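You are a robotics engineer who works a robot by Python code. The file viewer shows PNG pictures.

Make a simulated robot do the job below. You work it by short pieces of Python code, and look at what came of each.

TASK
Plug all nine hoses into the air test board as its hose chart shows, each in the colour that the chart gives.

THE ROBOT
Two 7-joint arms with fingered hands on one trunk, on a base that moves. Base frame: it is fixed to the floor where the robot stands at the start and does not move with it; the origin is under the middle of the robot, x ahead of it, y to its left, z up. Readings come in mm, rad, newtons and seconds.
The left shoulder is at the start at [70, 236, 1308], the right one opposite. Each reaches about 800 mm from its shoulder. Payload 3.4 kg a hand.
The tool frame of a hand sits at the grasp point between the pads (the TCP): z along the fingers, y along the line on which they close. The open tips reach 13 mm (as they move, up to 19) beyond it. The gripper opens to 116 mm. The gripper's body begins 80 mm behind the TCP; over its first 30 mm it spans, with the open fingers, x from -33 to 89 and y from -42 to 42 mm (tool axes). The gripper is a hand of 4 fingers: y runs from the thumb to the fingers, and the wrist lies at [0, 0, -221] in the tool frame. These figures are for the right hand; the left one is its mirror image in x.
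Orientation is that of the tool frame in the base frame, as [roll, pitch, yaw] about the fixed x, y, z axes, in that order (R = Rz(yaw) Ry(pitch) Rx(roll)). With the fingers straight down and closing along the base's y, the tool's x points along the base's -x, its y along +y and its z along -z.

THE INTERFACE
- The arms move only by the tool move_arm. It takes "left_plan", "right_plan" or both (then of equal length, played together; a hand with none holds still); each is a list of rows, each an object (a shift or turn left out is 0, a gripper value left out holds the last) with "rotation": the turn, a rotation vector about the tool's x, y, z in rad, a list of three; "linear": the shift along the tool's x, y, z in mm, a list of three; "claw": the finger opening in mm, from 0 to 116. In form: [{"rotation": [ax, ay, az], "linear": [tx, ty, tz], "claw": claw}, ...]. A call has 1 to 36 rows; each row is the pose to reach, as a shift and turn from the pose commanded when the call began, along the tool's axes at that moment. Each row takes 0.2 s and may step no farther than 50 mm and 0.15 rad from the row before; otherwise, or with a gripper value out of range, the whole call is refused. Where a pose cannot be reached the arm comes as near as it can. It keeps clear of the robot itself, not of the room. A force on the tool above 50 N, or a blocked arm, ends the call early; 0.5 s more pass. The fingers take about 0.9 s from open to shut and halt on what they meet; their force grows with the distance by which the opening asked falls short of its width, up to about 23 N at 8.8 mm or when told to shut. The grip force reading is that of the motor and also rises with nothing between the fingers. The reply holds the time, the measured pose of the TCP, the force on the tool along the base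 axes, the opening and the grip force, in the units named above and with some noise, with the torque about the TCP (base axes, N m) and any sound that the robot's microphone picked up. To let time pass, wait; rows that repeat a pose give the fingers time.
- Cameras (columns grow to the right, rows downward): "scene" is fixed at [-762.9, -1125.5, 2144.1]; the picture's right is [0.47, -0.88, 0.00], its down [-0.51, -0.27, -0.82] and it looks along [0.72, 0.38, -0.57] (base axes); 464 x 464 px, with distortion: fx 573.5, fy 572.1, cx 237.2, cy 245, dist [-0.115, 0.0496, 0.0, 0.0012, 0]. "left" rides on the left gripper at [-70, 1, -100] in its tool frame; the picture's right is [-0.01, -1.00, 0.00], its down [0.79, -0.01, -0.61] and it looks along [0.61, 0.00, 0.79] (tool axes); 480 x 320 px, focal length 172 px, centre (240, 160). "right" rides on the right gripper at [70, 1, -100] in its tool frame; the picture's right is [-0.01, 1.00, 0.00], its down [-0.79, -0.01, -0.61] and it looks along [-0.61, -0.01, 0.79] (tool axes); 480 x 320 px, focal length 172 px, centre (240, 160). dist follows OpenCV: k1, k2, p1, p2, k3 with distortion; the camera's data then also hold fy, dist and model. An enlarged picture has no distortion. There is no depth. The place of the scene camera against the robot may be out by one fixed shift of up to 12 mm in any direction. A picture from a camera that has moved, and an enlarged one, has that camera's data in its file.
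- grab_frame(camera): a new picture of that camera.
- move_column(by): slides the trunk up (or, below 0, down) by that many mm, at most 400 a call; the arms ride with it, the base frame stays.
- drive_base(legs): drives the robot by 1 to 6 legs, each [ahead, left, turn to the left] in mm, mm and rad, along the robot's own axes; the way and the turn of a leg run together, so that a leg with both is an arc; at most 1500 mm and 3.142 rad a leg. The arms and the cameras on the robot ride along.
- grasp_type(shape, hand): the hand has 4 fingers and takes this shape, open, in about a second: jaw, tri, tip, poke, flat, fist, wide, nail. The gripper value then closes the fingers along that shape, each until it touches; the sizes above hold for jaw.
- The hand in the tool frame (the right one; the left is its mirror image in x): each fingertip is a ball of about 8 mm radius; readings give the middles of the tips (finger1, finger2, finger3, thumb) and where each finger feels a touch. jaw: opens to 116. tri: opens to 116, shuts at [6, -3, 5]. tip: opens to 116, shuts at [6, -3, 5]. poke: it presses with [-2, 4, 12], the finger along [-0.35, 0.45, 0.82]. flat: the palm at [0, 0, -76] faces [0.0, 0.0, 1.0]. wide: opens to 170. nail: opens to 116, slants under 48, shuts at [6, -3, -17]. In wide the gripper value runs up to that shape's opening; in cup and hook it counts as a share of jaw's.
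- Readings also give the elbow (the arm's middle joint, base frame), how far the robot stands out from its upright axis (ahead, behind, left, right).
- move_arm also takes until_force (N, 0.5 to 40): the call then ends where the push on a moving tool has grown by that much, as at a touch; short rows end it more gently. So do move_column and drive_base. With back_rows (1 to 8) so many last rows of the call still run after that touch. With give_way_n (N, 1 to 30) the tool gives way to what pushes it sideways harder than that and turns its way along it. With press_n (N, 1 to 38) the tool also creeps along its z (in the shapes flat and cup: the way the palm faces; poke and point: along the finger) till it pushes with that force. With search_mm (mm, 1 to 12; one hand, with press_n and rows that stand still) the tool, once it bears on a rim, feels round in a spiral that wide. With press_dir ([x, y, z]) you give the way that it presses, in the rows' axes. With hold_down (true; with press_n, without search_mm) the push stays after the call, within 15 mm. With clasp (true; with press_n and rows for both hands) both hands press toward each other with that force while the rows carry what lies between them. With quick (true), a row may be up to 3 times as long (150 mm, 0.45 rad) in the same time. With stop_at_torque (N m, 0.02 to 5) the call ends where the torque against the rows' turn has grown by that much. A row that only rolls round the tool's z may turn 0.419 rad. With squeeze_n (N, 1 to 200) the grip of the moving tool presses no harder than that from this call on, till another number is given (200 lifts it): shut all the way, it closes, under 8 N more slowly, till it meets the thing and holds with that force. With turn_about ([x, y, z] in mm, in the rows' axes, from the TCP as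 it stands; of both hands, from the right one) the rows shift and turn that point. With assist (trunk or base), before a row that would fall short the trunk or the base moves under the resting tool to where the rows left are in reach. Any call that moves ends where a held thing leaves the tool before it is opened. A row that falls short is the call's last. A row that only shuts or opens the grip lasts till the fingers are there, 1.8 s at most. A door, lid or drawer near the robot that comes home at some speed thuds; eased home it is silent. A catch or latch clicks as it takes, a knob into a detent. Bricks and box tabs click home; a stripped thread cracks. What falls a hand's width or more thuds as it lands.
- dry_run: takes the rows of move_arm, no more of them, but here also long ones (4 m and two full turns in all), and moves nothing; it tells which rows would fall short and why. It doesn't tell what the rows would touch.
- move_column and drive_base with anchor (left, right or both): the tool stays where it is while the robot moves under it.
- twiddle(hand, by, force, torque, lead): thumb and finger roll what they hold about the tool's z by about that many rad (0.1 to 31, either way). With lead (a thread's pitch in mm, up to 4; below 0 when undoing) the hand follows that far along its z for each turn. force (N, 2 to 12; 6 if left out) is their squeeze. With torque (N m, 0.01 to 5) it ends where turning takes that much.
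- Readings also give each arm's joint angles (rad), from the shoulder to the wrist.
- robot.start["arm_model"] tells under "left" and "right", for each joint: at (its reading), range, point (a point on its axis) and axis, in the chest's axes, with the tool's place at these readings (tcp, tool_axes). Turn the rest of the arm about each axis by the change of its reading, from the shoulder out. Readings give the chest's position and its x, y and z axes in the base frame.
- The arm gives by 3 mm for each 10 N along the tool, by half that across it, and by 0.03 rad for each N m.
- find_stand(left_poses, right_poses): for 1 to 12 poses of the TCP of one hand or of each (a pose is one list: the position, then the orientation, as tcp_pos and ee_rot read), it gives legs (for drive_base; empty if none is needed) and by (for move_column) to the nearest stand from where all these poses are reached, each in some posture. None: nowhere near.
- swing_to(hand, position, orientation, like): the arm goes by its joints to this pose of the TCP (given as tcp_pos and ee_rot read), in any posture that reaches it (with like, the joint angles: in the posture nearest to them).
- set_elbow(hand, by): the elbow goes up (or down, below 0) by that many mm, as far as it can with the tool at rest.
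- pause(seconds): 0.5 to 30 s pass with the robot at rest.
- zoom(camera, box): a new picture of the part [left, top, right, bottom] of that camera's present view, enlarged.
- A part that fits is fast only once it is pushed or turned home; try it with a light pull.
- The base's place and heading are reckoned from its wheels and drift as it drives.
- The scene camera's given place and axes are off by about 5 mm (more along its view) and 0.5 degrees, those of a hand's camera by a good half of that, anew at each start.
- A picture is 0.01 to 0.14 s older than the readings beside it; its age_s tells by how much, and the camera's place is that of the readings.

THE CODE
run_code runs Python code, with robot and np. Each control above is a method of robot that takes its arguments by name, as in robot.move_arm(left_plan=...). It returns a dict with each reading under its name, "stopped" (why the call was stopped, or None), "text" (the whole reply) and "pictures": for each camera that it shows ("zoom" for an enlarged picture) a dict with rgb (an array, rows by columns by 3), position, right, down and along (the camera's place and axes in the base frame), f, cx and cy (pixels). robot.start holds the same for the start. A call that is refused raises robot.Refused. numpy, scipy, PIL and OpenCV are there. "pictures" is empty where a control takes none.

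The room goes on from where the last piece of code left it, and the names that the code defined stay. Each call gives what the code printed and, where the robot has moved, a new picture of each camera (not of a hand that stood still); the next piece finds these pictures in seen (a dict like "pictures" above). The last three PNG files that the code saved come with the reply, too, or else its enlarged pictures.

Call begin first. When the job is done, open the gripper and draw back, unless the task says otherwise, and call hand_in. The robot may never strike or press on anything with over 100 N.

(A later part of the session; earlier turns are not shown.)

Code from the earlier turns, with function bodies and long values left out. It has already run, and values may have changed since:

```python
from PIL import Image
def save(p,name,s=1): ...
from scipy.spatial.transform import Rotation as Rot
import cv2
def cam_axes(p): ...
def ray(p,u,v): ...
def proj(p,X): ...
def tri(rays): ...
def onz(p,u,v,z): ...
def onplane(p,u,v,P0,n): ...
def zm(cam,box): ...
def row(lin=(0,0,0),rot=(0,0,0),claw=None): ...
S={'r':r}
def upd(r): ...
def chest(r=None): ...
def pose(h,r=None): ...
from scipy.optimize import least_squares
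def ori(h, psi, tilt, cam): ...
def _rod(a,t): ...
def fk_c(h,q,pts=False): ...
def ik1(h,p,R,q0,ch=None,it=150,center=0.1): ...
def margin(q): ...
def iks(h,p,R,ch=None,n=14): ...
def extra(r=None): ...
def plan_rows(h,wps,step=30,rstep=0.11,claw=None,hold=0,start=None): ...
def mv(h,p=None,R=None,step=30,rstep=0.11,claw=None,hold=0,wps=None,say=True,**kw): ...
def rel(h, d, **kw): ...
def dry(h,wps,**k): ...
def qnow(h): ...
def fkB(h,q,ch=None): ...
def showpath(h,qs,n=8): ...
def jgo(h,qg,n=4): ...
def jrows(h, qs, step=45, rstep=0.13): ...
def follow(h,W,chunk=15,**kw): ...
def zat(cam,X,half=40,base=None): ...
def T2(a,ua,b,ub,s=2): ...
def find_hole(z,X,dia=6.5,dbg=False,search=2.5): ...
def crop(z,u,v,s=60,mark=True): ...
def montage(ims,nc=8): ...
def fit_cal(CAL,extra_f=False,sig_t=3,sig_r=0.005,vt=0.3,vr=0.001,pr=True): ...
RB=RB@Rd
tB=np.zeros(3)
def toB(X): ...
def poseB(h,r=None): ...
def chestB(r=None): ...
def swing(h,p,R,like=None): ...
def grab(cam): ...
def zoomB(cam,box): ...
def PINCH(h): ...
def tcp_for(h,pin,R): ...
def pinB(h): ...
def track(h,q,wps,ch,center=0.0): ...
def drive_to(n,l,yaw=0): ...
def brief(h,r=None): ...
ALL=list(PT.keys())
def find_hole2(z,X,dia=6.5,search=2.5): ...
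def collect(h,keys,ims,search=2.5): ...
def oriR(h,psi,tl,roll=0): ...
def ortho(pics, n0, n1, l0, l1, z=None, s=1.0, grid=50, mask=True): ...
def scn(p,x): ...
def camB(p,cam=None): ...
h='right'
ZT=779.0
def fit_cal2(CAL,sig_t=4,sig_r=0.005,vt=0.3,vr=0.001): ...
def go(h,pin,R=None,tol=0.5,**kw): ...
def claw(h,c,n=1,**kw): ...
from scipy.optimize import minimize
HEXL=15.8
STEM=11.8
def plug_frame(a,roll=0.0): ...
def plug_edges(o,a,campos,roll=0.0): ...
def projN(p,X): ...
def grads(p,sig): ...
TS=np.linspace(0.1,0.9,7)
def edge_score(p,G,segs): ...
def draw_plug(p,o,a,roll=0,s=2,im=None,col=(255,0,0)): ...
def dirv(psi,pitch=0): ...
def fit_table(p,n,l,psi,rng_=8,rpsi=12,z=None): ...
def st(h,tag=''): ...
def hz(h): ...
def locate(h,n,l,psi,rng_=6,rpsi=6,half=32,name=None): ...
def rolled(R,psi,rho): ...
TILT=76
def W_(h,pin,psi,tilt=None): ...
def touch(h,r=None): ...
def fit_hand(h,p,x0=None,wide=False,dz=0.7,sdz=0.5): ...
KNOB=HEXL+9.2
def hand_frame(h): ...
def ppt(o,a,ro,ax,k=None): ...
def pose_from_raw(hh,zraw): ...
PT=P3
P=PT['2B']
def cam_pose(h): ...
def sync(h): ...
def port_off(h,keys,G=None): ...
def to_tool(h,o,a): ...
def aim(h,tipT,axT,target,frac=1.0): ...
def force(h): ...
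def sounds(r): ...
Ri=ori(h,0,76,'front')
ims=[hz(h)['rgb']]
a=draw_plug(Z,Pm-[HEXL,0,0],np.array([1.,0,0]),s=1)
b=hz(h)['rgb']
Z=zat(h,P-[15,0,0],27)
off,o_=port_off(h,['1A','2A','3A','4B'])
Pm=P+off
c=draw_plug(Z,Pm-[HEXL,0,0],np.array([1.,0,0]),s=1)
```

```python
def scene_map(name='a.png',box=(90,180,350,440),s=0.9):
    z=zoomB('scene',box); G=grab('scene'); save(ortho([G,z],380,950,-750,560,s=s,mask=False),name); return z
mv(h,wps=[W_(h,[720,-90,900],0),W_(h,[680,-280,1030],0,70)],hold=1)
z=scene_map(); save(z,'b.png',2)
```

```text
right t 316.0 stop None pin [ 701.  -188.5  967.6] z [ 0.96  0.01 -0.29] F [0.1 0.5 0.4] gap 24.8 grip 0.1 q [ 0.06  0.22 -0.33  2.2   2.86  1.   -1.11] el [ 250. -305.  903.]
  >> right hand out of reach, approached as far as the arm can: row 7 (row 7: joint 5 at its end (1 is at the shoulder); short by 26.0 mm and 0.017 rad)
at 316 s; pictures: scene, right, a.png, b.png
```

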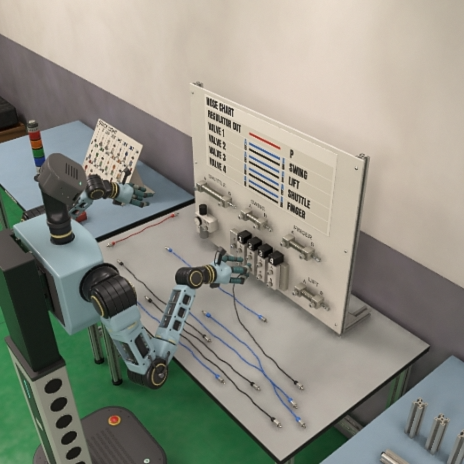

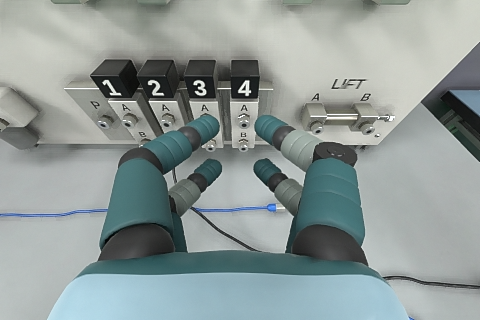

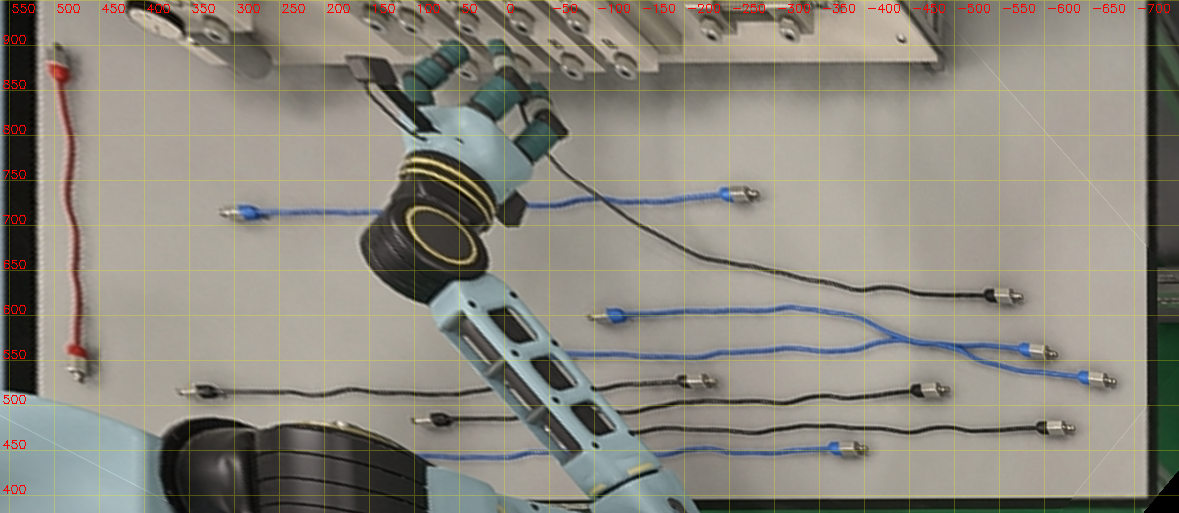

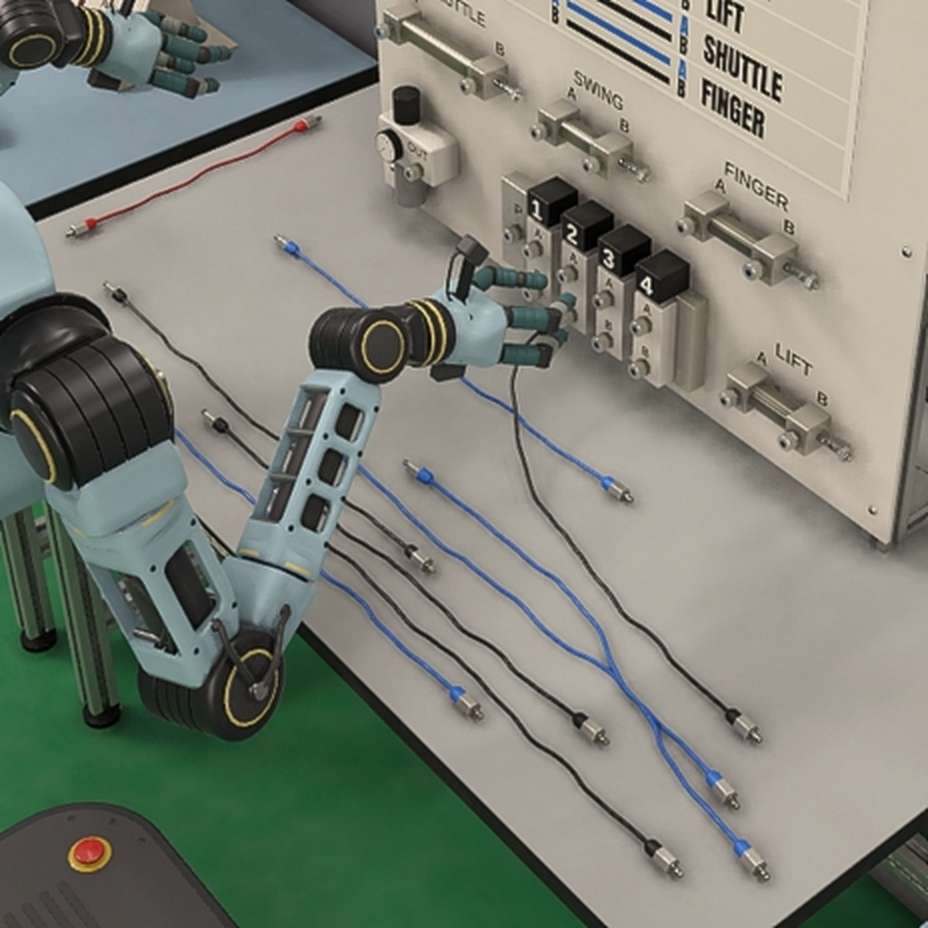

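```python
def dryok(h,wps,step=45,rstep=0.14,say=True):
    r=robot.dry_run(**{h+'_plan':plan_rows(h,wps,step=step,rstep=rstep)}); ok='every row is in reach' in r['text']
    if say and not ok: print('DRY:',r['text'][:700])
    return ok
for q in ([0.1,0.5,0.1,2.1,1.7,-0.4,0.2],[0.2,0.4,0.3,2.1,1.7,-0.6,0.2],[0.0,0.3,0.2,2.0,1.7,-0.5,0.0]):
    p,R,Pj=fkB('right',q); print(p,R[:,2],R[:,0],Pj[3],Pj[5])
c=chestB()[0]
for pin,psi,tl in [([590,c[1]-330,1100],20,85),([600,c[1]-300,1080],30,85),([620,c[1]-350,1050],15,80)]:
    w=[W_(h,[700,-190,1000],20,80),W_(h,pin,psi,tl)]; o=track(h,qnow(h),w,chestB()); print(pin,dryok(h,w),o[-1][0],o[-1][1],o[-1][2])
```

```text
[ 690.01 -237.86 1172.62] [0.77 0.51 0.38] [-0.53  0.18  0.83] [ 258.26 -389.25  936.42] [ 519.38 -351.66 1089.23]
[ 673.59 -285.01 1235.49] [0.73 0.5  0.47] [-0.62  0.19  0.76] [ 282.29 -369.92  932.79] [ 511.29 -394.86 1132.5 ]
[ 704.81 -273.01 1092.58] [0.85 0.42 0.31] [-0.43  0.23  0.87] [ 234.15 -341.93  911.33] [ 516.31 -366.78 1024.07]
DRY: right hand would fall short: row 1, 2, 3, 4, 5, 6, 7, 8 (row 1: joint 5 at its end (1 is at the shoulder); short by 11.0 mm and 0.122 rad; another posture of the arm reaches the last pose; with assist the robot looks for a place from which the rows are in reach)
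right fingertips at the last pose, as now bent (base frame): [[409.0, -571.0, 1136.0], [406.0, -570.0, 1098.0], [409.0, -531.0, 1098.0], [412.0, -531.0, 1136.0]]
[590, np.float64(-350.2516085778618), 1100] False [ 1.05  2.14 -1.33  2.47  1.63  0.25  1.53] 0.00027818695616958674 [ 101.71 -500.44 1238.67]
DRY: right hand would fall short: row 1, 2, 3, 4, 5, 6, 7, 8 (row 1: joint 5 at its end (1 is at the shoulder); short by 11.0 mm and 0.122 rad; another posture of the arm reaches the last pose; with assist the robot looks for a place from which the rows are in reach)
right fingertips at the last pose, as now bent (base frame): [[434.0, -546.0, 1116.0], [431.0, -547.0, 1078.0], [427.0, -507.0, 1078.0], [429.0, -507.0, 1116.0]]
[600, np.float64(-320.2516085778618), 1080] False [ 0.77  2.04 -1.15  2.37  1.25  0.39  1.88] 0.00017575615423877825 [ 143.69 -510.58 1251.56]
DRY: right hand would fall short: row 1, 2, 3, 4, 5, 6, 7, 8 (row 1: joint 5 at its end (1 is at the shoulder); short by 11.0 mm and 0.122 rad; another posture of the arm reaches the last pose; with assist the robot looks for a place from which the rows are in reach)
right fingertips at the last pose, as now bent (base frame): [[431.0, -601.0, 1086.0], [424.0, -600.0, 1048.0], [431.0, -561.0, 1048.0], [436.0, -562.0, 1086.0]]
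[620, np.float64(-370.2516085778618), 1050] False [ 0.83  2.   -1.22  2.37  2.11  0.31  1.05] 6.458831203296331e-05 [ 147.01 -515.29 1237.87]
at 316 s; pictures: scene
```

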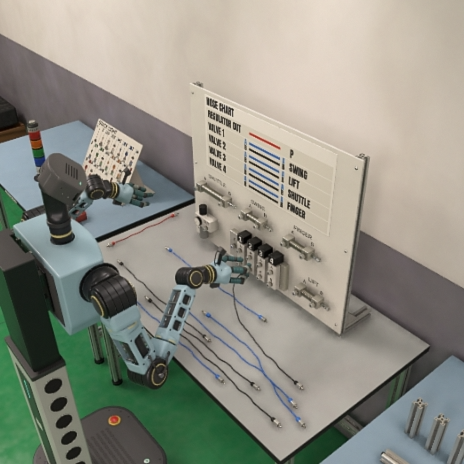

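```python
QPARK=np.array([0.1,0.5,0.3,2.25,1.6,-0.5,0.3])
qs=[qnow(h),np.array([0.0,0.3,-0.1,2.25,2.4,0.3,-0.7]),QPARK]
showpath(h,qs,3)
W=jrows(h,qs); print(len(W), dryok(h,[(w[0],w[1]) for w in W],49.5,0.149))
```

```text
0.0 tcp [ 700. -187.  988.] z [ 0.96  0.   -0.29] el [ 250. -305.  904.] wr [ 489. -188. 1052.]
0.33 tcp [ 711. -225. 1050.] z [ 1.   -0.06 -0.02] el [ 245. -315.  905.] wr [ 490. -212. 1054.]
0.67 tcp [ 704. -248. 1110.] z [ 0.97 -0.06  0.24] el [ 240. -324.  907.] wr [ 489. -236. 1058.]
1.0 tcp [ 686. -255. 1160.] z [0.9  0.02 0.44] el [ 235. -334.  909.] wr [ 487. -260. 1062.]
0.0 tcp [ 686. -255. 1160.] z [0.9  0.02 0.44] el [ 235. -334.  909.] wr [ 487. -260. 1062.]
0.33 tcp [ 662. -264. 1222.] z [0.77 0.17 0.62] el [ 243. -355.  917.] wr [ 492. -302. 1086.]
0.67 tcp [ 645. -260. 1249.] z [0.7  0.37 0.61] el [ 251. -375.  927.] wr [ 489. -342. 1114.]
1.0 tcp [ 645. -269. 1245.] z [0.74 0.5  0.45] el [ 257. -394.  939.] wr [ 480. -379. 1146.]
13 True
at 316 s; pictures: scene
```

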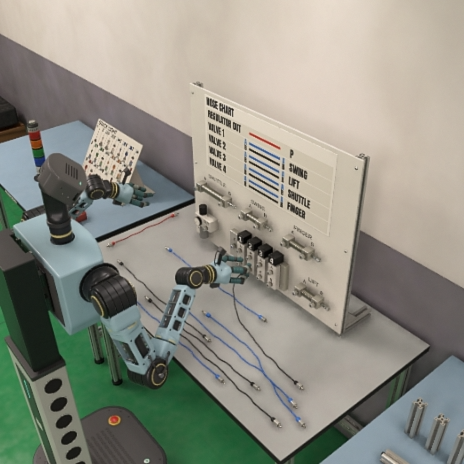

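```python
follow(h,W)
DONE={'2B'}
def see_ports(h,keys=None,G=None,search=3.0,ims=None):
    G=G or grab(h); out=[]
    for k in (keys or ALL):
        if k in DONE: continue
        d=PT[k]-G['position']
        if d@G['along']<40 or d[0]/np.linalg.norm(d)<0.45 or np.linalg.norm(d)>380: continue
        u,v=proj(G,PT[k])
        if not(15<u<465 and 8<v<235): continue
        z=zat(h,PT[k],27,G); b=find_hole(z,PT[k],search=search)
        if b and b[5]<0.04:
            out.append((k,z,np.array([b[1],b[2]]),b))
            if ims is not None:
                im=crop(z,b[1],b[2],40).copy(); cv2.putText(im,k,(2,12),0,0.4,(255,255,0),1); ims.append(im)
    return out
def solve_off(obs,sig=(8,8,1.0,0.02),say=True):
    cen=np.mean([PT[o[0]] for o in obs],0)
    def tf(x,X): return cen+Rot.from_euler('z',x[3]).apply(X-cen)+x[:3]
    def rs(x): return np.r_[np.concatenate([(projN(z,tf(x,PT[k]))-uv)/1.0 for k,z,uv,b in obs]),x/np.array(sig)]
    s=least_squares(rs,np.zeros(4),x_scale=[1,1,1,.005],loss='soft_l1',f_scale=2.0)
    sd=np.sqrt(np.diag(np.linalg.inv(s.jac.T@s.jac)))
    if say: print('ports',[o[0] for o in obs],'off',s.x[:3],'yaw mrad',round(s.x[3]*1000,1),'sd',sd[:3],round(sd[3]*1000,1),'max px',round(np.abs(s.fun[:-4]).max(),1))
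    return s.x,cen,tf
def apply_off(x,cen):
    # board points appear at cen+Rz(X-cen)+x: move the frame there (height kept)
    global RB,tB
    Rz=Rot.from_euler('z',x[3]).as_matrix(); t=cen-Rz@cen+np.array([x[0],x[1],0])
    tB=tB+RB@t; RB=RB@Rz
def reloc(hs,ims=None):
    upd(robot.pause(seconds=0.5)); obs=[]
    for hh in hs: obs+=see_ports(hh,ims=ims)
    x,cen,_=solve_off(obs); apply_off(x,cen); return x
mv('left',*W_('left',[660,chestB()[0][1]+200,980],-20,70))
drive_to(138,-480)
ims=[]; reloc(['left'],ims); save(montage(ims,8),'a.png'); print(chestB()[0])
```

```text
right t 319.2 stop None pin [ 659.8 -273.8 1231.3] z [0.74 0.5  0.45] F [0.1 0.8 0.3] gap 24.8 grip 0.1 q [-0.08  0.94  0.25  2.26  2.48 -0.1  -0.34] el [ 221. -483. 1012.]
   want q [ 0.1   0.5   0.3   2.25  1.6  -0.5   0.3 ]
left t 321.6 stop None pin [660.7 181.9 980.5] z [ 0.88 -0.33 -0.34] F [-0.7  0.9 -0.1] gap 29.9 grip 0.0 q [-0.08  0.66 -0.06  2.34  0.51 -0.86  1.8 ] el [218. 383. 952.]
chest [ 138.55 -484.78 1169.2 ] yaw -0.13366070145672684 None
ports ['1A', '2A', '3A', '4A', 'LiA', 'LiB'] off [ 3.77 -5.84 -0.32] yaw mrad -2.3 sd [0.21 0.14 0.18] 1.2 max px 0.3
[ 135.51 -482.22 1171.7 ]
at 325 s; pictures: scene, right, left, a.png
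```

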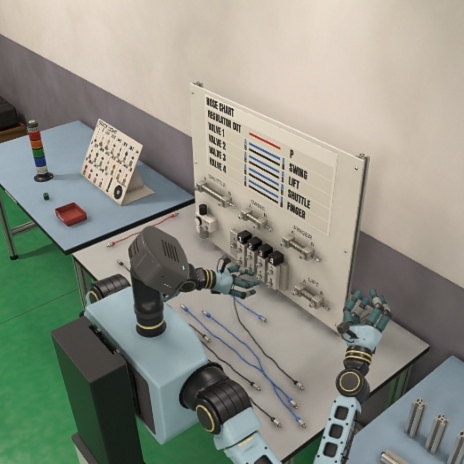

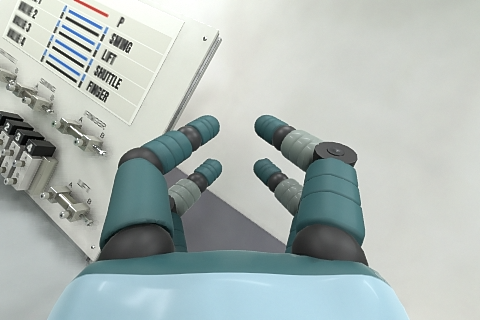

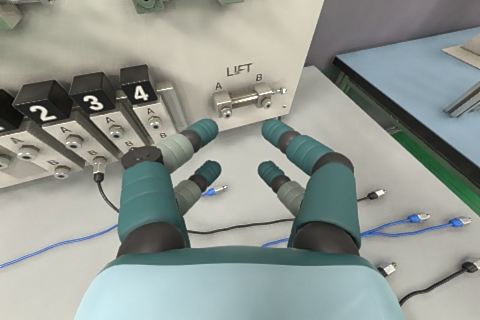

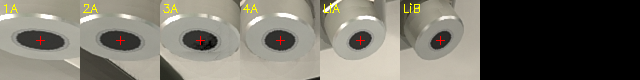

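```python
def safe(h,wps,step=30,rstep=0.11,**kw):
    if not dryok(h,wps): raise RuntimeError('not reachable')
    rows=plan_rows(h,wps,step,rstep)
    if len(rows)>33:
        for w in wps: r=mv(h,wps=[w],step=step,rstep=rstep,**kw)
        return r
    return mv(h,wps=wps,step=step,rstep=rstep,**kw)
def hover(h,n,l,psi,via=(),rng_=11,rpsi=12,up=45):
    a=dirv(psi); pin=np.array([n,l,ZT+7])-15*a+[0,0,up]
    w=list(via)+[W_(h,pin+[0,0,25],psi),W_(h,pin,psi)]
    if not dryok(h,w+[W_(h,np.array([n,l,ZT+7]),psi)]): raise RuntimeError('not reachable')
    safe(h,w,claw=30,hold=1)
    return locate(h,n,l,psi,rng_,rpsi,half=36,name='a.png')
h='left'
x=hover(h,621,-545,-90,via=[W_(h,[660,-400,920],-50)])
```

```text
left t 328.2 stop None pin [ 620.2 -530.   832.4] z [-0.   -0.97 -0.24] F [0.5 0.3 0.4] gap 29.9 grip 0.1 q [ 0.52  0.35 -0.76  1.29  1.94 -1.01  0.05] el [ 354. -169.  953.]
plug [ 621.36 -545.67  -91.29] score 0.311
at 329 s; pictures: scene, left, a.png
```

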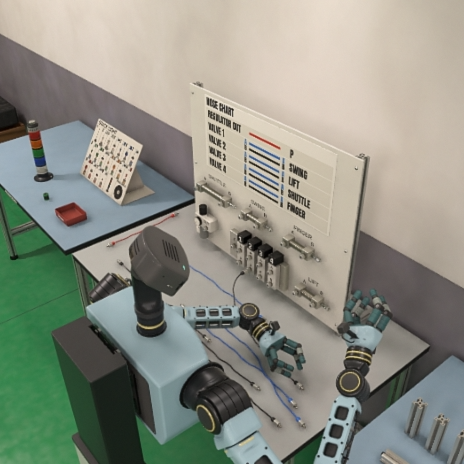

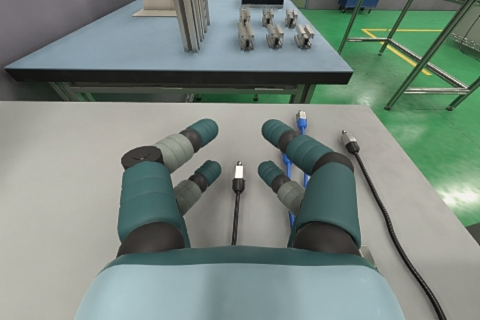

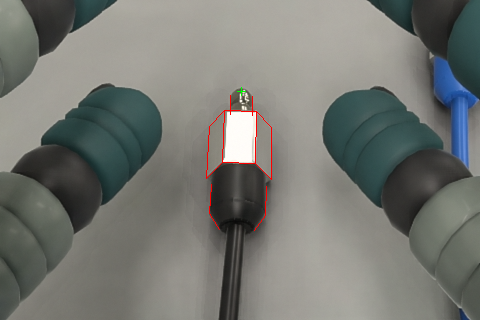

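```python
def lowtouch(h):
    t=touch(h); return t[1],t[2]
def xoff(h,n=4):
    # height of the plug's middle over the ball centres, from the touch readings
    v=[]
    for i in range(n):
        upd(robot.move_arm(**{h+'_plan':[row()]})); a,b=lowtouch(h)
        if a is None or b is None: return None
        v.append((a[0]+b[0])/2)
    m=np.mean(v); return m+19 if h=='right' else 19-m
def pick(h,x,back=2.5,press=10,opening=23,tilt=None):
    tilt=tilt or TILT; S['tilt']=tilt
    sync(h); o=np.array([x[0],x[1],ZT+7]); a=dirv(x[2]); R=ori(h,x[2],tilt,'front')
    go(h,o-a*back+[0,0,11],R,claw=opening,step=15,hold=2,say=False)
    upd(robot.pause(seconds=0.5)); sync(h)
    Z=zat(h,o+a*3,30); x2,s_=fit_table(Z,x[0],x[1],x[2],3.2,0); ims=[draw_plug(Z,np.array([x2[0],x2[1],ZT+7]),dirv(x2[2]),s=1)]; print('refit',x2,round(s_,3))
    if np.hypot(*(x2-x)[:2])>4 or abs(x2[2]-x[2])>4: print('refit far off'); save(ims[0],'a.png'); return None
    o=np.array([x2[0],x2[1],ZT+7]); a=dirv(x2[2]); R=ori(h,x2[2],tilt,'front')
    go(h,o-a*back+[0,0,3.5],R,step=4,hold=2,say=False)
    for i in range(10):
        F=force(h)[2]
        if F>press-1.5: break
        rel(h,[0,0,-float(np.clip((press-F)/5,0.5,1.5))],hold=2,say=False)
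    st(h,'down'); print('torque',RB.T@np.array(S['r'][h+'_ft_torque']))
    claw(h,9); st(h,'closed'); ims.append(hz(h)['rgb'])
    rel(h,[0,0,12],step=3,hold=1,say=False); d=xoff(h); print('offset',d)
    if d is not None and d>-0.8: claw(h,5)
    st(h,'lifted'); sync(h); Z=hz(h); S['Zlift']=Z; ims.append(Z['rgb']); save(np.hstack(ims),'a.png')
    return d
d=pick(h,x)
```

```text
refit [ 622.54 -549.12  -91.26] 0.327
down t 334.3 pin [ 623.1 -545.2  787.3] F [-0.7  0.9 10.4] gap 22.5 grip 0.1 tips [18.9, 19.3, 4.4] [19.4, -19.2, 4.1] left_touch: [-, [23.8, 20.6, 10.2], [24.8, -21.4, 11.8], -] 
torque [-0.03  0.1   0.02]
closed t 335.5 pin [ 622.8 -545.3  787.3] F [-0.9  0.8 10.2] gap 9.2 grip 0.0 tips [19.2, 12.2, 3.5] [19.0, -16.2, 4.8] left_touch: [-, [21.1, 9.1, 6.5], [22.5, -15.2, 10.0], -] 
offset 0.4375
lifted t 340.8 pin [ 623.7 -545.5  796. ] F [-0.1 -0.1 -0.1] gap 7.3 grip 8.0 tips [18.5, 14.6, 5.0] [19.0, -12.8, 4.2] left_touch: [-, [18.8, 9.2, 5.2], [17.8, -7.2, 5.8], -]
at 341 s; pictures: scene, left, a.png
```

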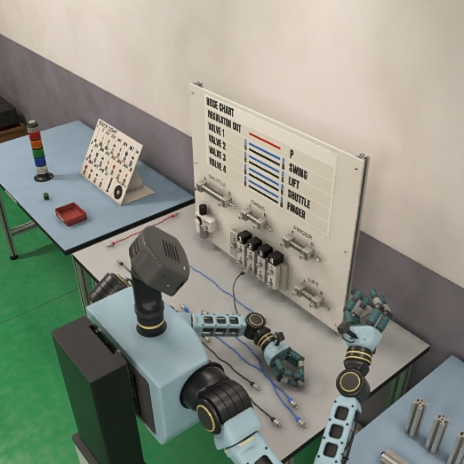

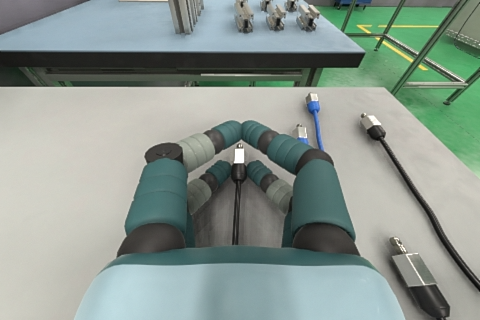

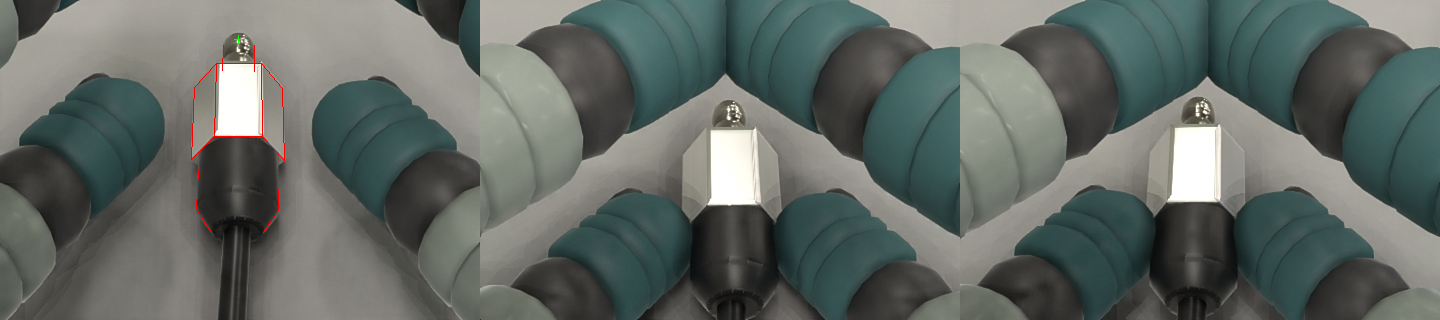

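```python
def grads_m(p,sig):
    rgb=p['rgb'].astype(np.float32); hsv=cv2.cvtColor(p['rgb'],cv2.COLOR_RGB2HSV)
    m=((hsv[...,0]>75)&(hsv[...,0]<100)&(hsv[...,1]>60)).astype(np.uint8); m=cv2.morphologyEx(m,cv2.MORPH_OPEN,np.ones((5,5),np.uint8))
    k=int(2*sig+2); m=cv2.dilate(m,cv2.getStructuringElement(cv2.MORPH_ELLIPSE,(2*k+1,2*k+1)))
    gx,gy=grads(p,sig); gx[m>0]=0; gy[m>0]=0; return gx,gy
def plug_edges2(o,a,campos,roll):
    segs=plug_edges(o,a,campos,roll)[:]; a=a/np.linalg.norm(a); w=campos-o; w/=np.linalg.norm(w); t=np.cross(a,w); t/=np.linalg.norm(t); b=np.cross(w,t)
    if b@a<0: b=-b
    segs=[s for i,s in enumerate(segs) if i not in (len(segs)-1,len(segs)-4)]
    c=o+a*KNOB; an=np.radians([-110,-66,-22,22,66,110]); pts=[c+3.05*(np.sin(x)*t+np.cos(x)*b) for x in an]
    for i in range(5): segs.append((pts[i],pts[i+1],0.8))
    return segs
def escore(p,G,segs,cap=0.02):
    A=projN(p,np.array([s[0] for s in segs]));B=projN(p,np.array([s[1] for s in segs]));w=np.array([s[2] for s in segs])
    d=B-A; nrm=np.stack([-d[:,1],d[:,0]],1)/(np.linalg.norm(d,axis=1)[:,None]+1e-6)
    P_=(A[:,None]+d[:,None]*TS[None,:,None]-0.5).astype(np.float32)
    gx=cv2.remap(G[0],P_[...,0],P_[...,1],cv2.INTER_LINEAR); gy=cv2.remap(G[1],P_[...,0],P_[...,1],cv2.INTER_LINEAR)
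    m=np.abs(gx*nrm[:,0,None,None]+gy*nrm[:,1,None,None]).max(2); tn=np.abs(-gx*nrm[:,1,None,None]+gy*nrm[:,0,None,None]).max(2)
    m=np.maximum(m-0.7*tn,0)
    return float(((m/(m+cap)).mean(1)*w).sum()/w.sum())
def fit_hand(h,p,x0,sig=(1.5,1.0,0.6,4,8,20)):
    mk=hand_frame(h); x0=np.array(x0,float); sig=np.array(sig,float)
    def sc(x,G):
        o,a,ro=mk(x); return escore(p,G,plug_edges2(o,a,p['position'],ro))-0.012*(((x-x0)/sig)**2).sum()
    pxmm=p['f']/138; G0=grads_m(p,0.5*pxmm); G1=grads_m(p,0.3*pxmm); G2=grads_m(p,max(.9,0.18*pxmm)); C=[]
    for ds in np.array([-1,0,1])*sig[0]:
        for pt in np.array([-1,-.5,0,.5,1,1.5])*sig[4]:
            for yw in np.array([-1,-.5,0,.5,1])*sig[3]:
                for ro in [-24,-16,-8,0,8,16,24]:
                    x=x0+[ds,0,0,yw,pt,ro]; C.append((sc(x,G0),x))
    C.sort(key=lambda c:-c[0]); best=None
    for s_,x in C[:8]:
        for GG,stp in ((G1,1.0),(G2,0.4)):
            r_=minimize(lambda x:-sc(x,GG),x,method='Nelder-Mead',options=dict(initial_simplex=x+np.vstack([np.zeros(6),np.diag([.8,.5,.4,2,3,5])*stp]),xatol=0.05,fatol=1e-4,maxfev=300)); x=r_.x
        if best is None or r_.fun<best[0]: best=(r_.fun,x)
    x=best[1]; return x,-best[0],mk(x)
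def draw2(p,o,a,ro,s=2):
    im=np.array(Image.fromarray(p['rgb']).resize((p['rgb'].shape[1]*s,p['rgb'].shape[0]*s),Image.LANCZOS))
    for A,B,w in plug_edges2(o,a,p['position'],ro):
        A=projN(p,A)*s;B=projN(p,B)*s; cv2.line(im,(int(A[0]),int(A[1])),(int(B[0]),int(B[1])),(255,0,0),1)
    return im
def lifted_fit(h,d):
    xh,s_,(o,a,ro)=fit_hand(h,S['Zlift'],[2.5,0,d+1.0,0,0,0],(2,1,0.6,3,4,8)); S['xh']=xh; print('in hand',xh,round(s_,3)); return draw2(S['Zlift'],o,a,ro,1)
im0=lifted_fit(h,d)
def measure(h,key):
    upd(robot.pause(seconds=0.5)); st(h); sync(h); G=grab(h); ims=[]
    obs=see_ports(h,G=G,ims=ims); Z=hz(h)
    x,cen,tf=solve_off(obs,sig=(3,3,1,0.005)); S['P']=tf(x,PT[key]); S['off']=(x,cen)
    for k,z,uv,b in obs: print('  ',k,'dia',round(b[3],2),end='')
    x0=S['xh'].copy(); xh,s_,(o,a,ro)=fit_hand(h,Z,x0,(0.8,0.7,0.7,4,8,20)); print('\nin hand',xh,round(s_,3))
    S['tipT'],S['axT']=to_tool(h,o,a); S['xh2']=xh; S['Z']=Z
    print('tip-port',o+a*(HEXL+STEM)-S['P'],'axis',a)
    im=draw2(Z,o,a,ro,2)[60:640,200:760]
    if ims:
        m=montage(ims,7)[:580]; side=np.zeros((580,560,3),np.uint8); side[:m.shape[0],:m.shape[1]]=m; im=np.hstack([im,side[:,:m.shape[1]]])
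    save(im,'a.png')
key='LiB'; P=PT[key]
safe(h,[W_(h,[625,-535,835],-88),W_(h,[650,-480,870],-65),W_(h,[700,-420,888],-30),W_(h,P-[74,0,0],0)],step=20,rstep=0.08,hold=2)
measure(h,key); save(im0,'b.png')
```

```text
in hand [ 1.53  0.67  1.32 -0.38 -0.09 -3.78] 0.611
left t 346.7 stop None pin [ 745.  -394.8  890.9] z [ 0.97  0.   -0.24] F [ 0.5  0.5 -0.5] gap 4.7 grip 0.0 q [ 0.96  0.57 -1.52  1.76  2.78  1.2   0.1 ] el [ 406. -123. 1034.]
  >> left_touch: [-, [19.1, 7.1, 4.8], [17.6, -7.1, 5.2], -]
 t 347.2 pin [ 745. -395.  891.] F [-0.   0.3 -0.1] gap 4.7 grip 0.1 tips [18.3, 11.7, 5.1] [19.0, -11.9, 4.2] left_touch: [-, [18.5, 7.0, 4.9], [17.7, -7.4, 5.4], -] 
ports ['3B', '4B', '4A', 'LiA', 'LiB'] off [-0.54 -1.59  0.36] yaw mrad -7.9 sd [0.21 0.16 0.17] 2.1 max px 25.9
   3B dia 28.69   4B dia 9.0   4A dia 9.84   LiA dia 7.13   LiB dia 6.61
in hand [  2.02   0.22   1.53  -0.65   4.88 -26.7 ] 0.548
tip-port [-43.51  -0.19   3.31] axis [ 1.   -0.01  0.08]
at 347 s; pictures: scene, left, a.png, b.png
```

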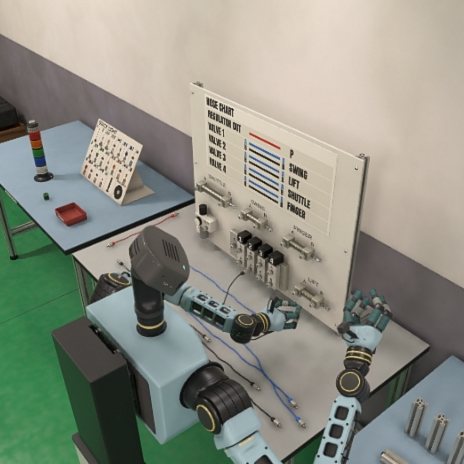

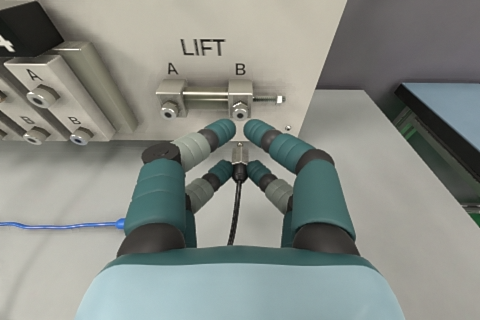

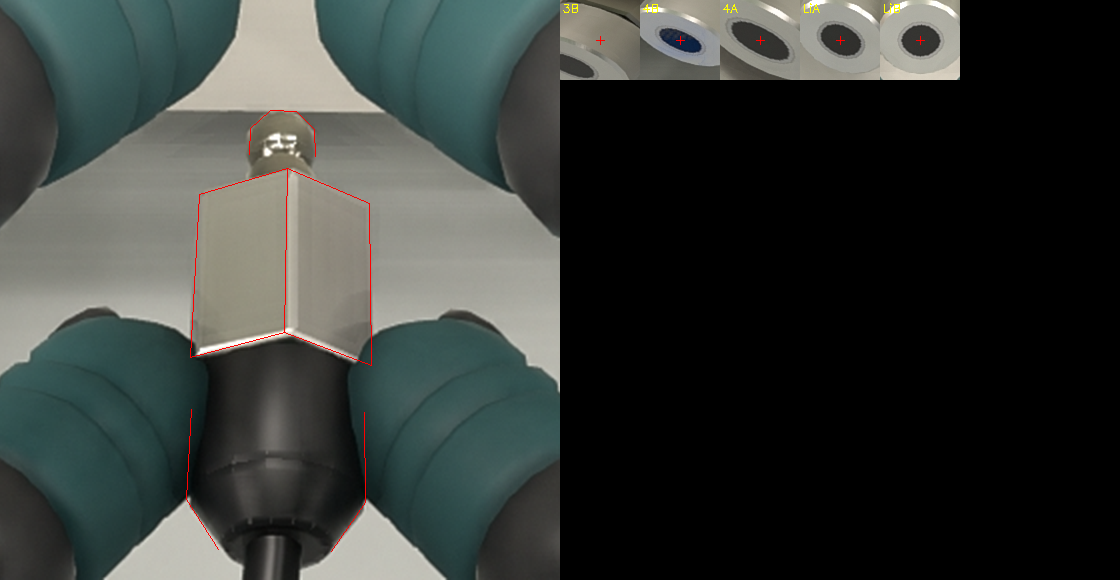

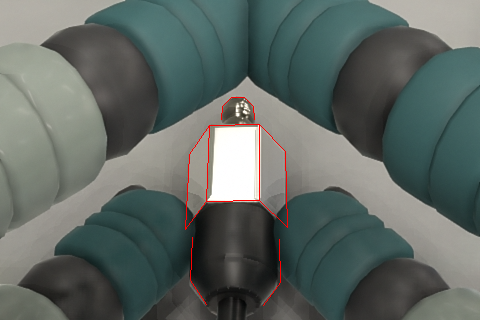

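```python
_see=see_ports
def see_ports(h,keys=None,G=None,search=3.0,ims=None):
    im_=[]; o=_see(h,keys,G,search,im_); keep=[i for i,x in enumerate(o) if 5.5<x[3][3]<12]
    if ims is not None: ims+=[im_[i] for i in keep]
    return [o[i] for i in keep]
def feed(h,dl=0,dz=0,fmax=4.5,depth=10):
    P=S['P']+[0,dl,dz]; tipT,axT=S['tipT'],S['axT']
    p0,R0=poseB(h); p1,R1=aim(h,tipT,axT,P-[22,0,0]); p2,_=aim(h,tipT,axT,P-[4,0,0])
    mv(h,wps=[(p1,R1),(p2,R1)],step=8,rstep=0.05,hold=2,say=False,until_force=6)
    if S['r']['stopped']: print('stopped early',S['r']['stopped']); st(h); return None
    upd(robot.pause(seconds=0.5)); p,R=sync(h); print('before',p+R@tipT-P); ims=[hz(h)['rgb']]
    r=rel(h,[4+depth,0,0],step=0.8,until_force=fmax,say=False); snd=[s for s in sounds(r) if 'heard' in s]
    upd(robot.pause(seconds=0.5)); p,R=sync(h); d=p+R@tipT-P; print('after',d,'F',force(h),snd,bool(r['stopped']))
    ims.append(hz(h)['rgb']); save(np.hstack(ims),'a.png',1.3); return d
obs=see_ports(h); x_,cen,tf=solve_off(obs,sig=(3,3,1,0.005)); S['P']=tf(x_,PT[key]); print(S['P']-PT[key])
feed(h)
```

```text
ports ['4B', '4A', 'LiA', 'LiB'] off [-0.91 -1.66  0.34] yaw mrad -3.5 sd [0.19 0.16 0.14] 1.7 max px 0.8
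[-1.32 -1.67  0.34]
before [-3.35  0.14  1.1 ]
after [5.06 1.56 1.02] F [-0.46  0.81 -0.87] [] True
at 354 s; pictures: scene, left, a.png
```

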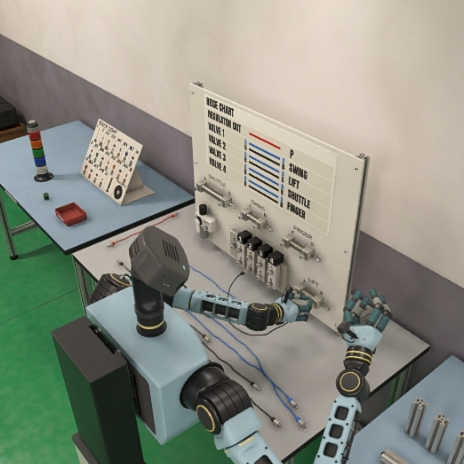

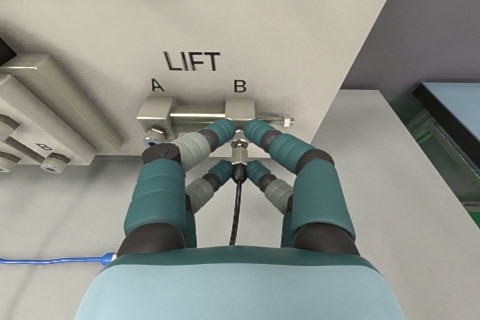

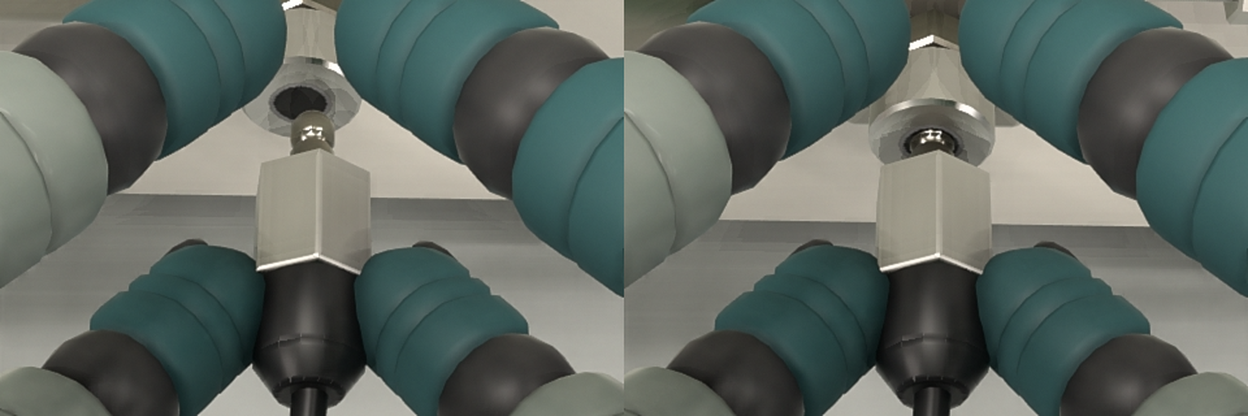

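```python
def heard(r): return [s for s in sounds(r) if 'heard' in s]
def push(h,n,fmax,step=1.2,lat=5,after=2,follow=True):
    snap=False; k=0; log=[]
    for i in range(n):
        F=force(h); c=np.clip(F[1:]*0.12,-0.4,0.4)*(np.abs(F[1:])>1.0) if follow else np.zeros(2)
        r=rel(h,[step,c[0],c[1]],hold=2,say=False); F=force(h); hd=heard(r); log.append('%.1f/%.1f/%.1f%s'%(*F,' '+str(hd) if hd else ''))
        if any('snap' in s or 'click' in s for s in hd): snap=True
        if r['stopped']: log.append(r['stopped']); break
        if snap:
            k+=1
            if k>after or F[0]<-15: break
        if F[0]<-fmax or np.abs(F[1:]).max()>lat: break
    print(' | '.join(log)); return snap
claw(h,0); st(h); ims=[hz(h)['rgb']]
sn=push(h,16,19); st(h); ims.append(hz(h)['rgb']); save(np.hstack(ims),'a.png',1.3)
```

```text
t 354.9 pin [ 793.8 -395.2  889.3] F [-0.8  0.3 -0.4] gap 2.3 grip 23.1 tips [18.3, 11.7, 5.1] [19.0, -11.9, 4.2] left_touch: [-, [19.1, 7.4, 4.7], [18.2, -6.4, 4.9], -] 
-2.9/0.8/-0.3 | -3.6/-0.4/-0.3 | -5.0/0.6/-0.6 | -6.7/0.6/-0.4 | -7.2/0.1/-0.5 | -9.1/0.3/-0.4 | -10.2/0.5/-0.7 | -11.6/0.9/-0.1 | -13.2/1.1/-0.9 | -9.9/0.3/-0.7 ['heard: snap'] | -10.3/0.3/-0.9 | -13.2/1.0/-2.5
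 t 363.3 pin [ 802.2 -396.1  890.6] F [-13.2   1.   -2.5] gap 2.8 grip 23.0 tips [18.3, 11.7, 5.1] [18.2, -10.9, 5.6] left_touch: [-, [18.5, 7.6, 4.8], [17.5, -7.0, 4.9], -]
at 363 s; pictures: scene, left, a.png
```

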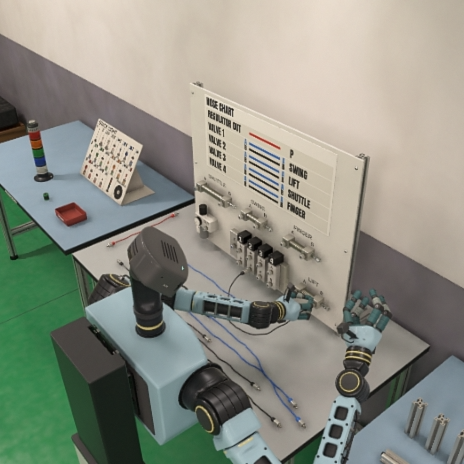

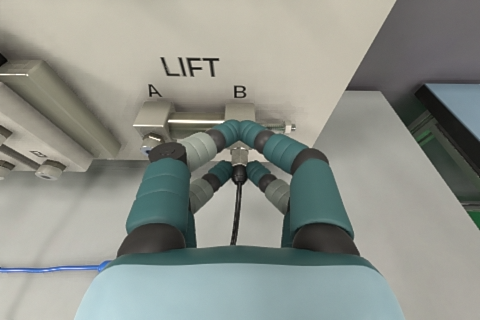

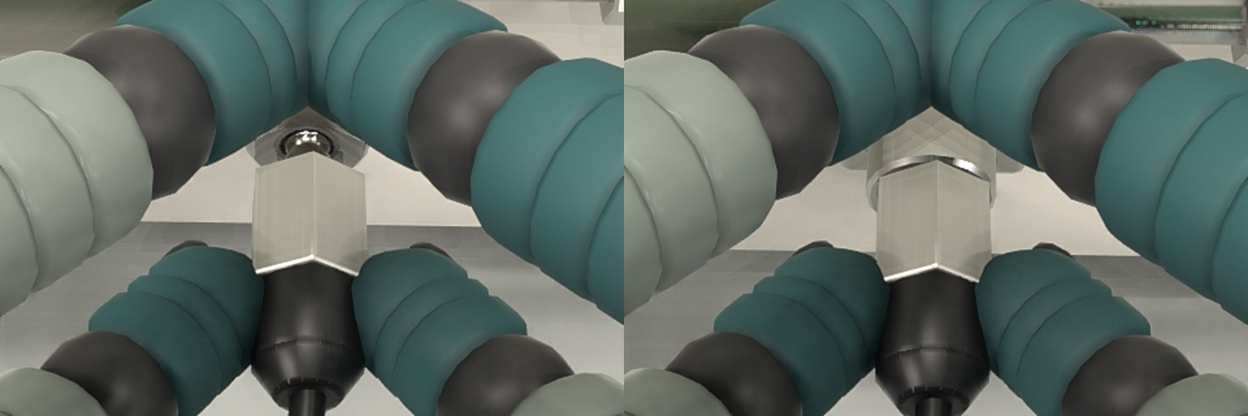

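```python
def pulltest(h,f=5):
    log=[]
    for i in range(10):
        F=force(h); r=rel(h,[-float(np.clip((f+0.5-F[0])/4,0.7,2.5)),0,0],hold=2,say=False); F=force(h); log.append(round(F[0],1))
        if heard(r): log.append(heard(r))
        if F[0]>f: break
    print('pull',log); ok=force(h)[0]>f
    rel(h,[1.2,0,0],hold=1,say=False); return ok
def leave(h,key,name='a.png'):
    claw(h,24); rel(h,[-28,0,7],step=10,hold=1,say=False); upd(robot.pause(seconds=0.5)); sync(h)
    Z=zat(h,PT[key]-[12,0,0],27); save(Z,name,1.3)
def park(h,via=()):
    if via: safe(h,list(via),hold=1)
    W=jrows(h,[qnow(h),QPARK]); mx=max(w[0][0] for w in W); mz=min(w[0][2] for w in W)
    print('park path max n',round(mx),'min z',round(mz))
    if mx>740 or mz<880: raise RuntimeError('park path')
    if not dryok(h,[(w[0],w[1]) for w in W],49.5,0.149): raise RuntimeError('park unreachable')
    follow(h,W,chunk=30)
if pulltest(h): DONE.add(key)
leave(h,key)
park(h,[W_(h,[740,-400,915],-5),W_(h,[660,-440,960],-45)])
```

```text
pull [np.float64(-9.3), np.float64(-5.1), np.float64(0.6), np.float64(4.2), np.float64(5.4)]
left t 372.9 stop None pin [ 658.4 -438.5  961. ] z [ 0.69 -0.69 -0.24] F [-0.5  0.2 -0.3] gap 23.8 grip 0.0 q [ 1.29  1.01 -1.73  2.12  2.82  0.37  0.08] el [ 366.  -27. 1119.]
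park path max n 649 min z 1015
left t 376.0 stop None pin [ 659.9 -228.7 1232.5] z [ 0.74 -0.5   0.44] F [0.  0.4 0.3] gap 23.8 grip 0.0 q [-0.01  0.81  0.25  2.25  1.93 -0.22  0.14] el [231. -42. 988.]
   want q [ 0.1   0.5   0.3   2.25  1.6  -0.5   0.3 ]
at 376 s; pictures: scene, left, a.png
```

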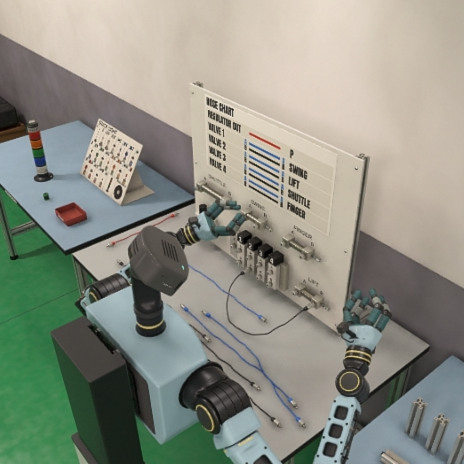

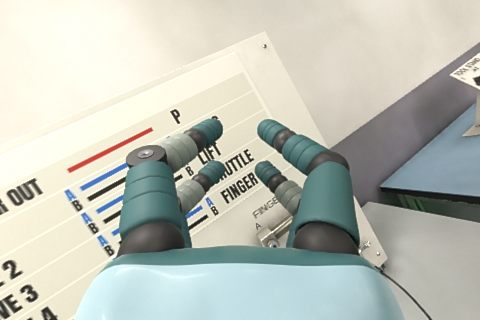

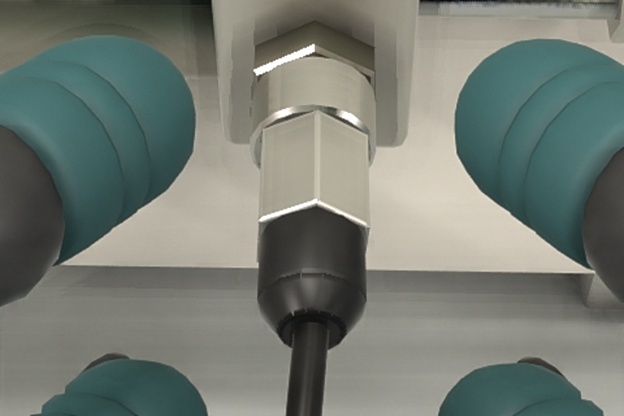

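```python
drive_to(90,0)
z=scene_map(); h='right'; brief(h)
w=[W_(h,[640,-150,1050],30,85),W_(h,[580,-40,930],65),W_(h,[487,70,830],90),W_(h,[487,82,786],90),W_(h,[500,70,835],88),W_(h,[600,10,860],60),W_(h,[690,-25,858],25),W_(h,PT['1B']-[74,0,0],0),W_(h,PT['1B']-[18,0,0],0)]
for o in track(h,qnow(h),w,chestB())[::3]: print(o[0],round(o[1],1),np.round(o[2]))
print(dryok(h,w,140,0.4) if False else '')
```

```text
chest [  89.76    3.53 1171.1 ] yaw 0.060122228602906294 None
right t 379.2 stop None pin [ 612.  -250.4 1231.7] z [0.75 0.49 0.45] F [-0.6  0.1 -0.1] gap 24.8 grip 0.2 q [-0.08  0.94  0.25  2.26  2.48 -0.1  -0.34] el [ 173. -458. 1013.]
[-0.12  1.04  0.18  2.29  2.52  0.02 -0.28] 0.0 [ 170. -469. 1035.]
[ 0.19  1.27 -0.35  2.31  2.78  0.3  -0.19] 0.0 [ 201. -489. 1087.]
[ 0.91  1.27 -1.22  2.21  2.85  0.28 -0.01] 2.1 [ 248. -485. 1115.]
[ 0.99  1.12 -1.42  2.03  2.82 -0.08 -0.09] 0.0 [ 280. -466. 1097.]
[ 0.94  0.92 -1.5   1.86  2.76 -0.3  -0.19] 0.0 [ 312. -431. 1063.]
[ 0.87  0.67 -1.55  1.65  2.7  -0.48 -0.3 ] 0.0 [ 335. -380. 1024.]
[ 0.83  0.62 -1.53  1.57  2.7  -0.49 -0.35] 0.0 [ 334. -368. 1011.]
[ 0.84  0.75 -1.46  1.71  2.75 -0.26 -0.28] 0.0 [ 323. -397. 1028.]
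[ 0.75  0.76 -1.32  1.76  2.79  0.07 -0.27] 0.0 [ 310. -400. 1017.]
[ 0.63  0.62 -1.18  1.71  2.72  0.44 -0.26] 0.0 [ 306. -369.  986.]
[ 0.6   0.33 -1.08  1.51  2.56  0.83 -0.21] 0.0 [ 319. -295.  959.]
[ 0.75  0.09 -1.03  1.07  2.5   0.8  -0.11] 0.0 [ 356. -230.  981.]
at 379 s; pictures: scene, right, left, a.png
```

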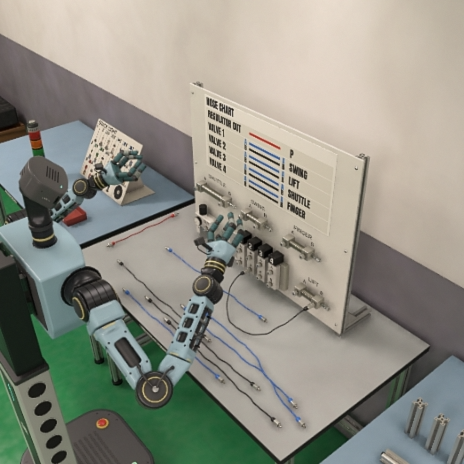

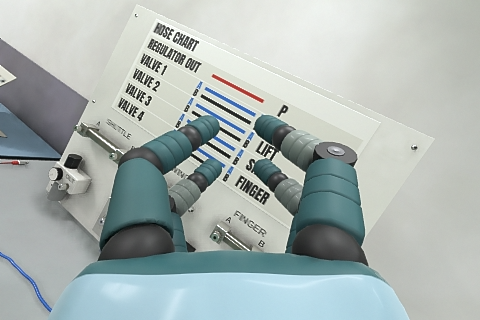

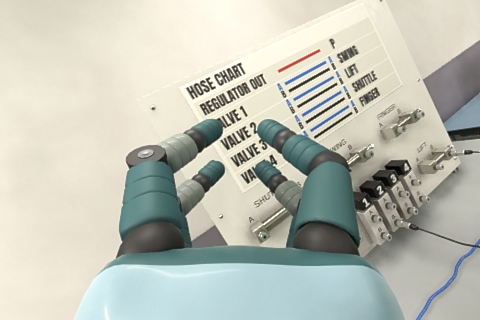

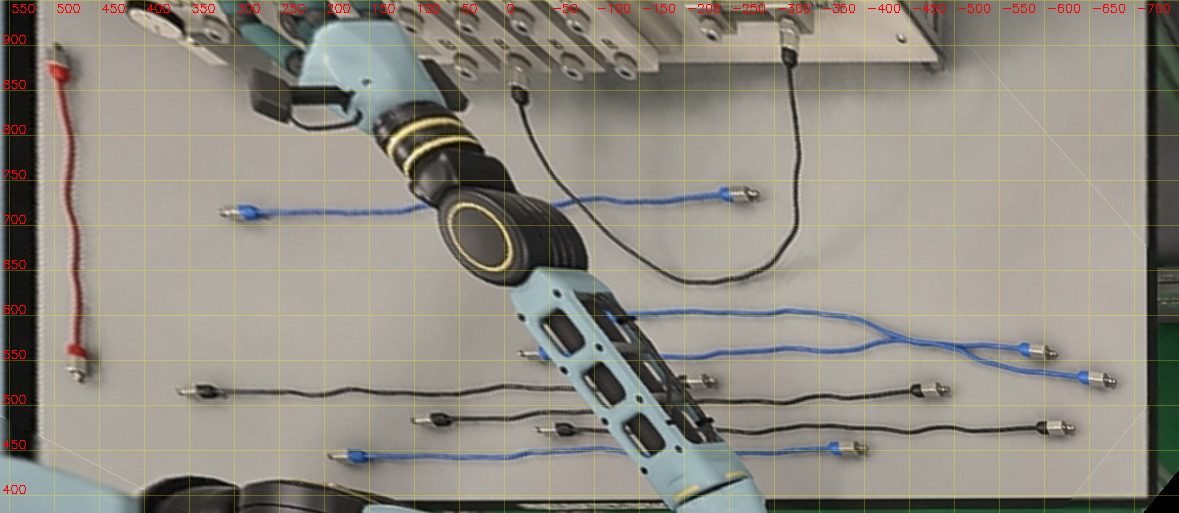

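```python
def elbow_to(h,z):
    e=toB(S['r'][h+'_elbow'])[2]
    if abs(e-z)>15: upd(robot.set_elbow(hand=h,by=float(z-e))); brief(h); extra()
elbow_to(h,935)
safe(h,[W_(h,[620,-130,1080],45,95)],hold=1); elbow_to(h,935)
safe(h,[W_(h,[600,-40,940],55,76)],hold=1); elbow_to(h,940)
ims=[]; reloc([h],ims)
x=hover(h,486,83,90)
```

```text
right t 380.8 stop None pin [ 611.5 -249.8 1232.1] z [0.75 0.49 0.45] F [-0.2  0.9  0.1] gap 24.8 grip 0.2 q [ 0.09  0.51  0.3   2.26  1.6  -0.48  0.3 ] el [ 205. -374.  940.]
right t 382.9 stop None pin [ 620.9 -128.9 1078.9] z [0.71 0.7  0.09] F [-0.1 -0.7  0.6] gap 24.8 grip 0.1 q [ 0.06  0.52 -0.02  2.18  1.41 -0.62  0.93] el [ 202. -371.  934.]
right t 384.9 stop None pin [599.5 -40.3 939.9] z [ 0.55  0.8  -0.24] F [ 0.2  0.3 -0.2] gap 24.8 grip 0.0 q [ 0.13  0.49 -0.35  2.03  1.18 -0.73  0.95] el [ 215. -354.  929.]
ports ['1B', '3B', 'P', '1A', '2A', '3A'] off [-4.19  3.49  0.71] yaw mrad -4.0 sd [0.38 0.09 0.24] 2.4 max px 0.3
right t 387.4 stop None pin [485.9  69.7 830. ] z [ 0.    0.97 -0.24] F [-0.7  0.1  0.7] gap 31.6 grip 0.1 q [ 0.17  0.34 -0.62  1.68  1.63 -0.98  0.22] el [ 230. -316.  914.]
plug [486.64  78.65  93.23] score 0.322
at 388 s; pictures: scene, right, a.png
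```

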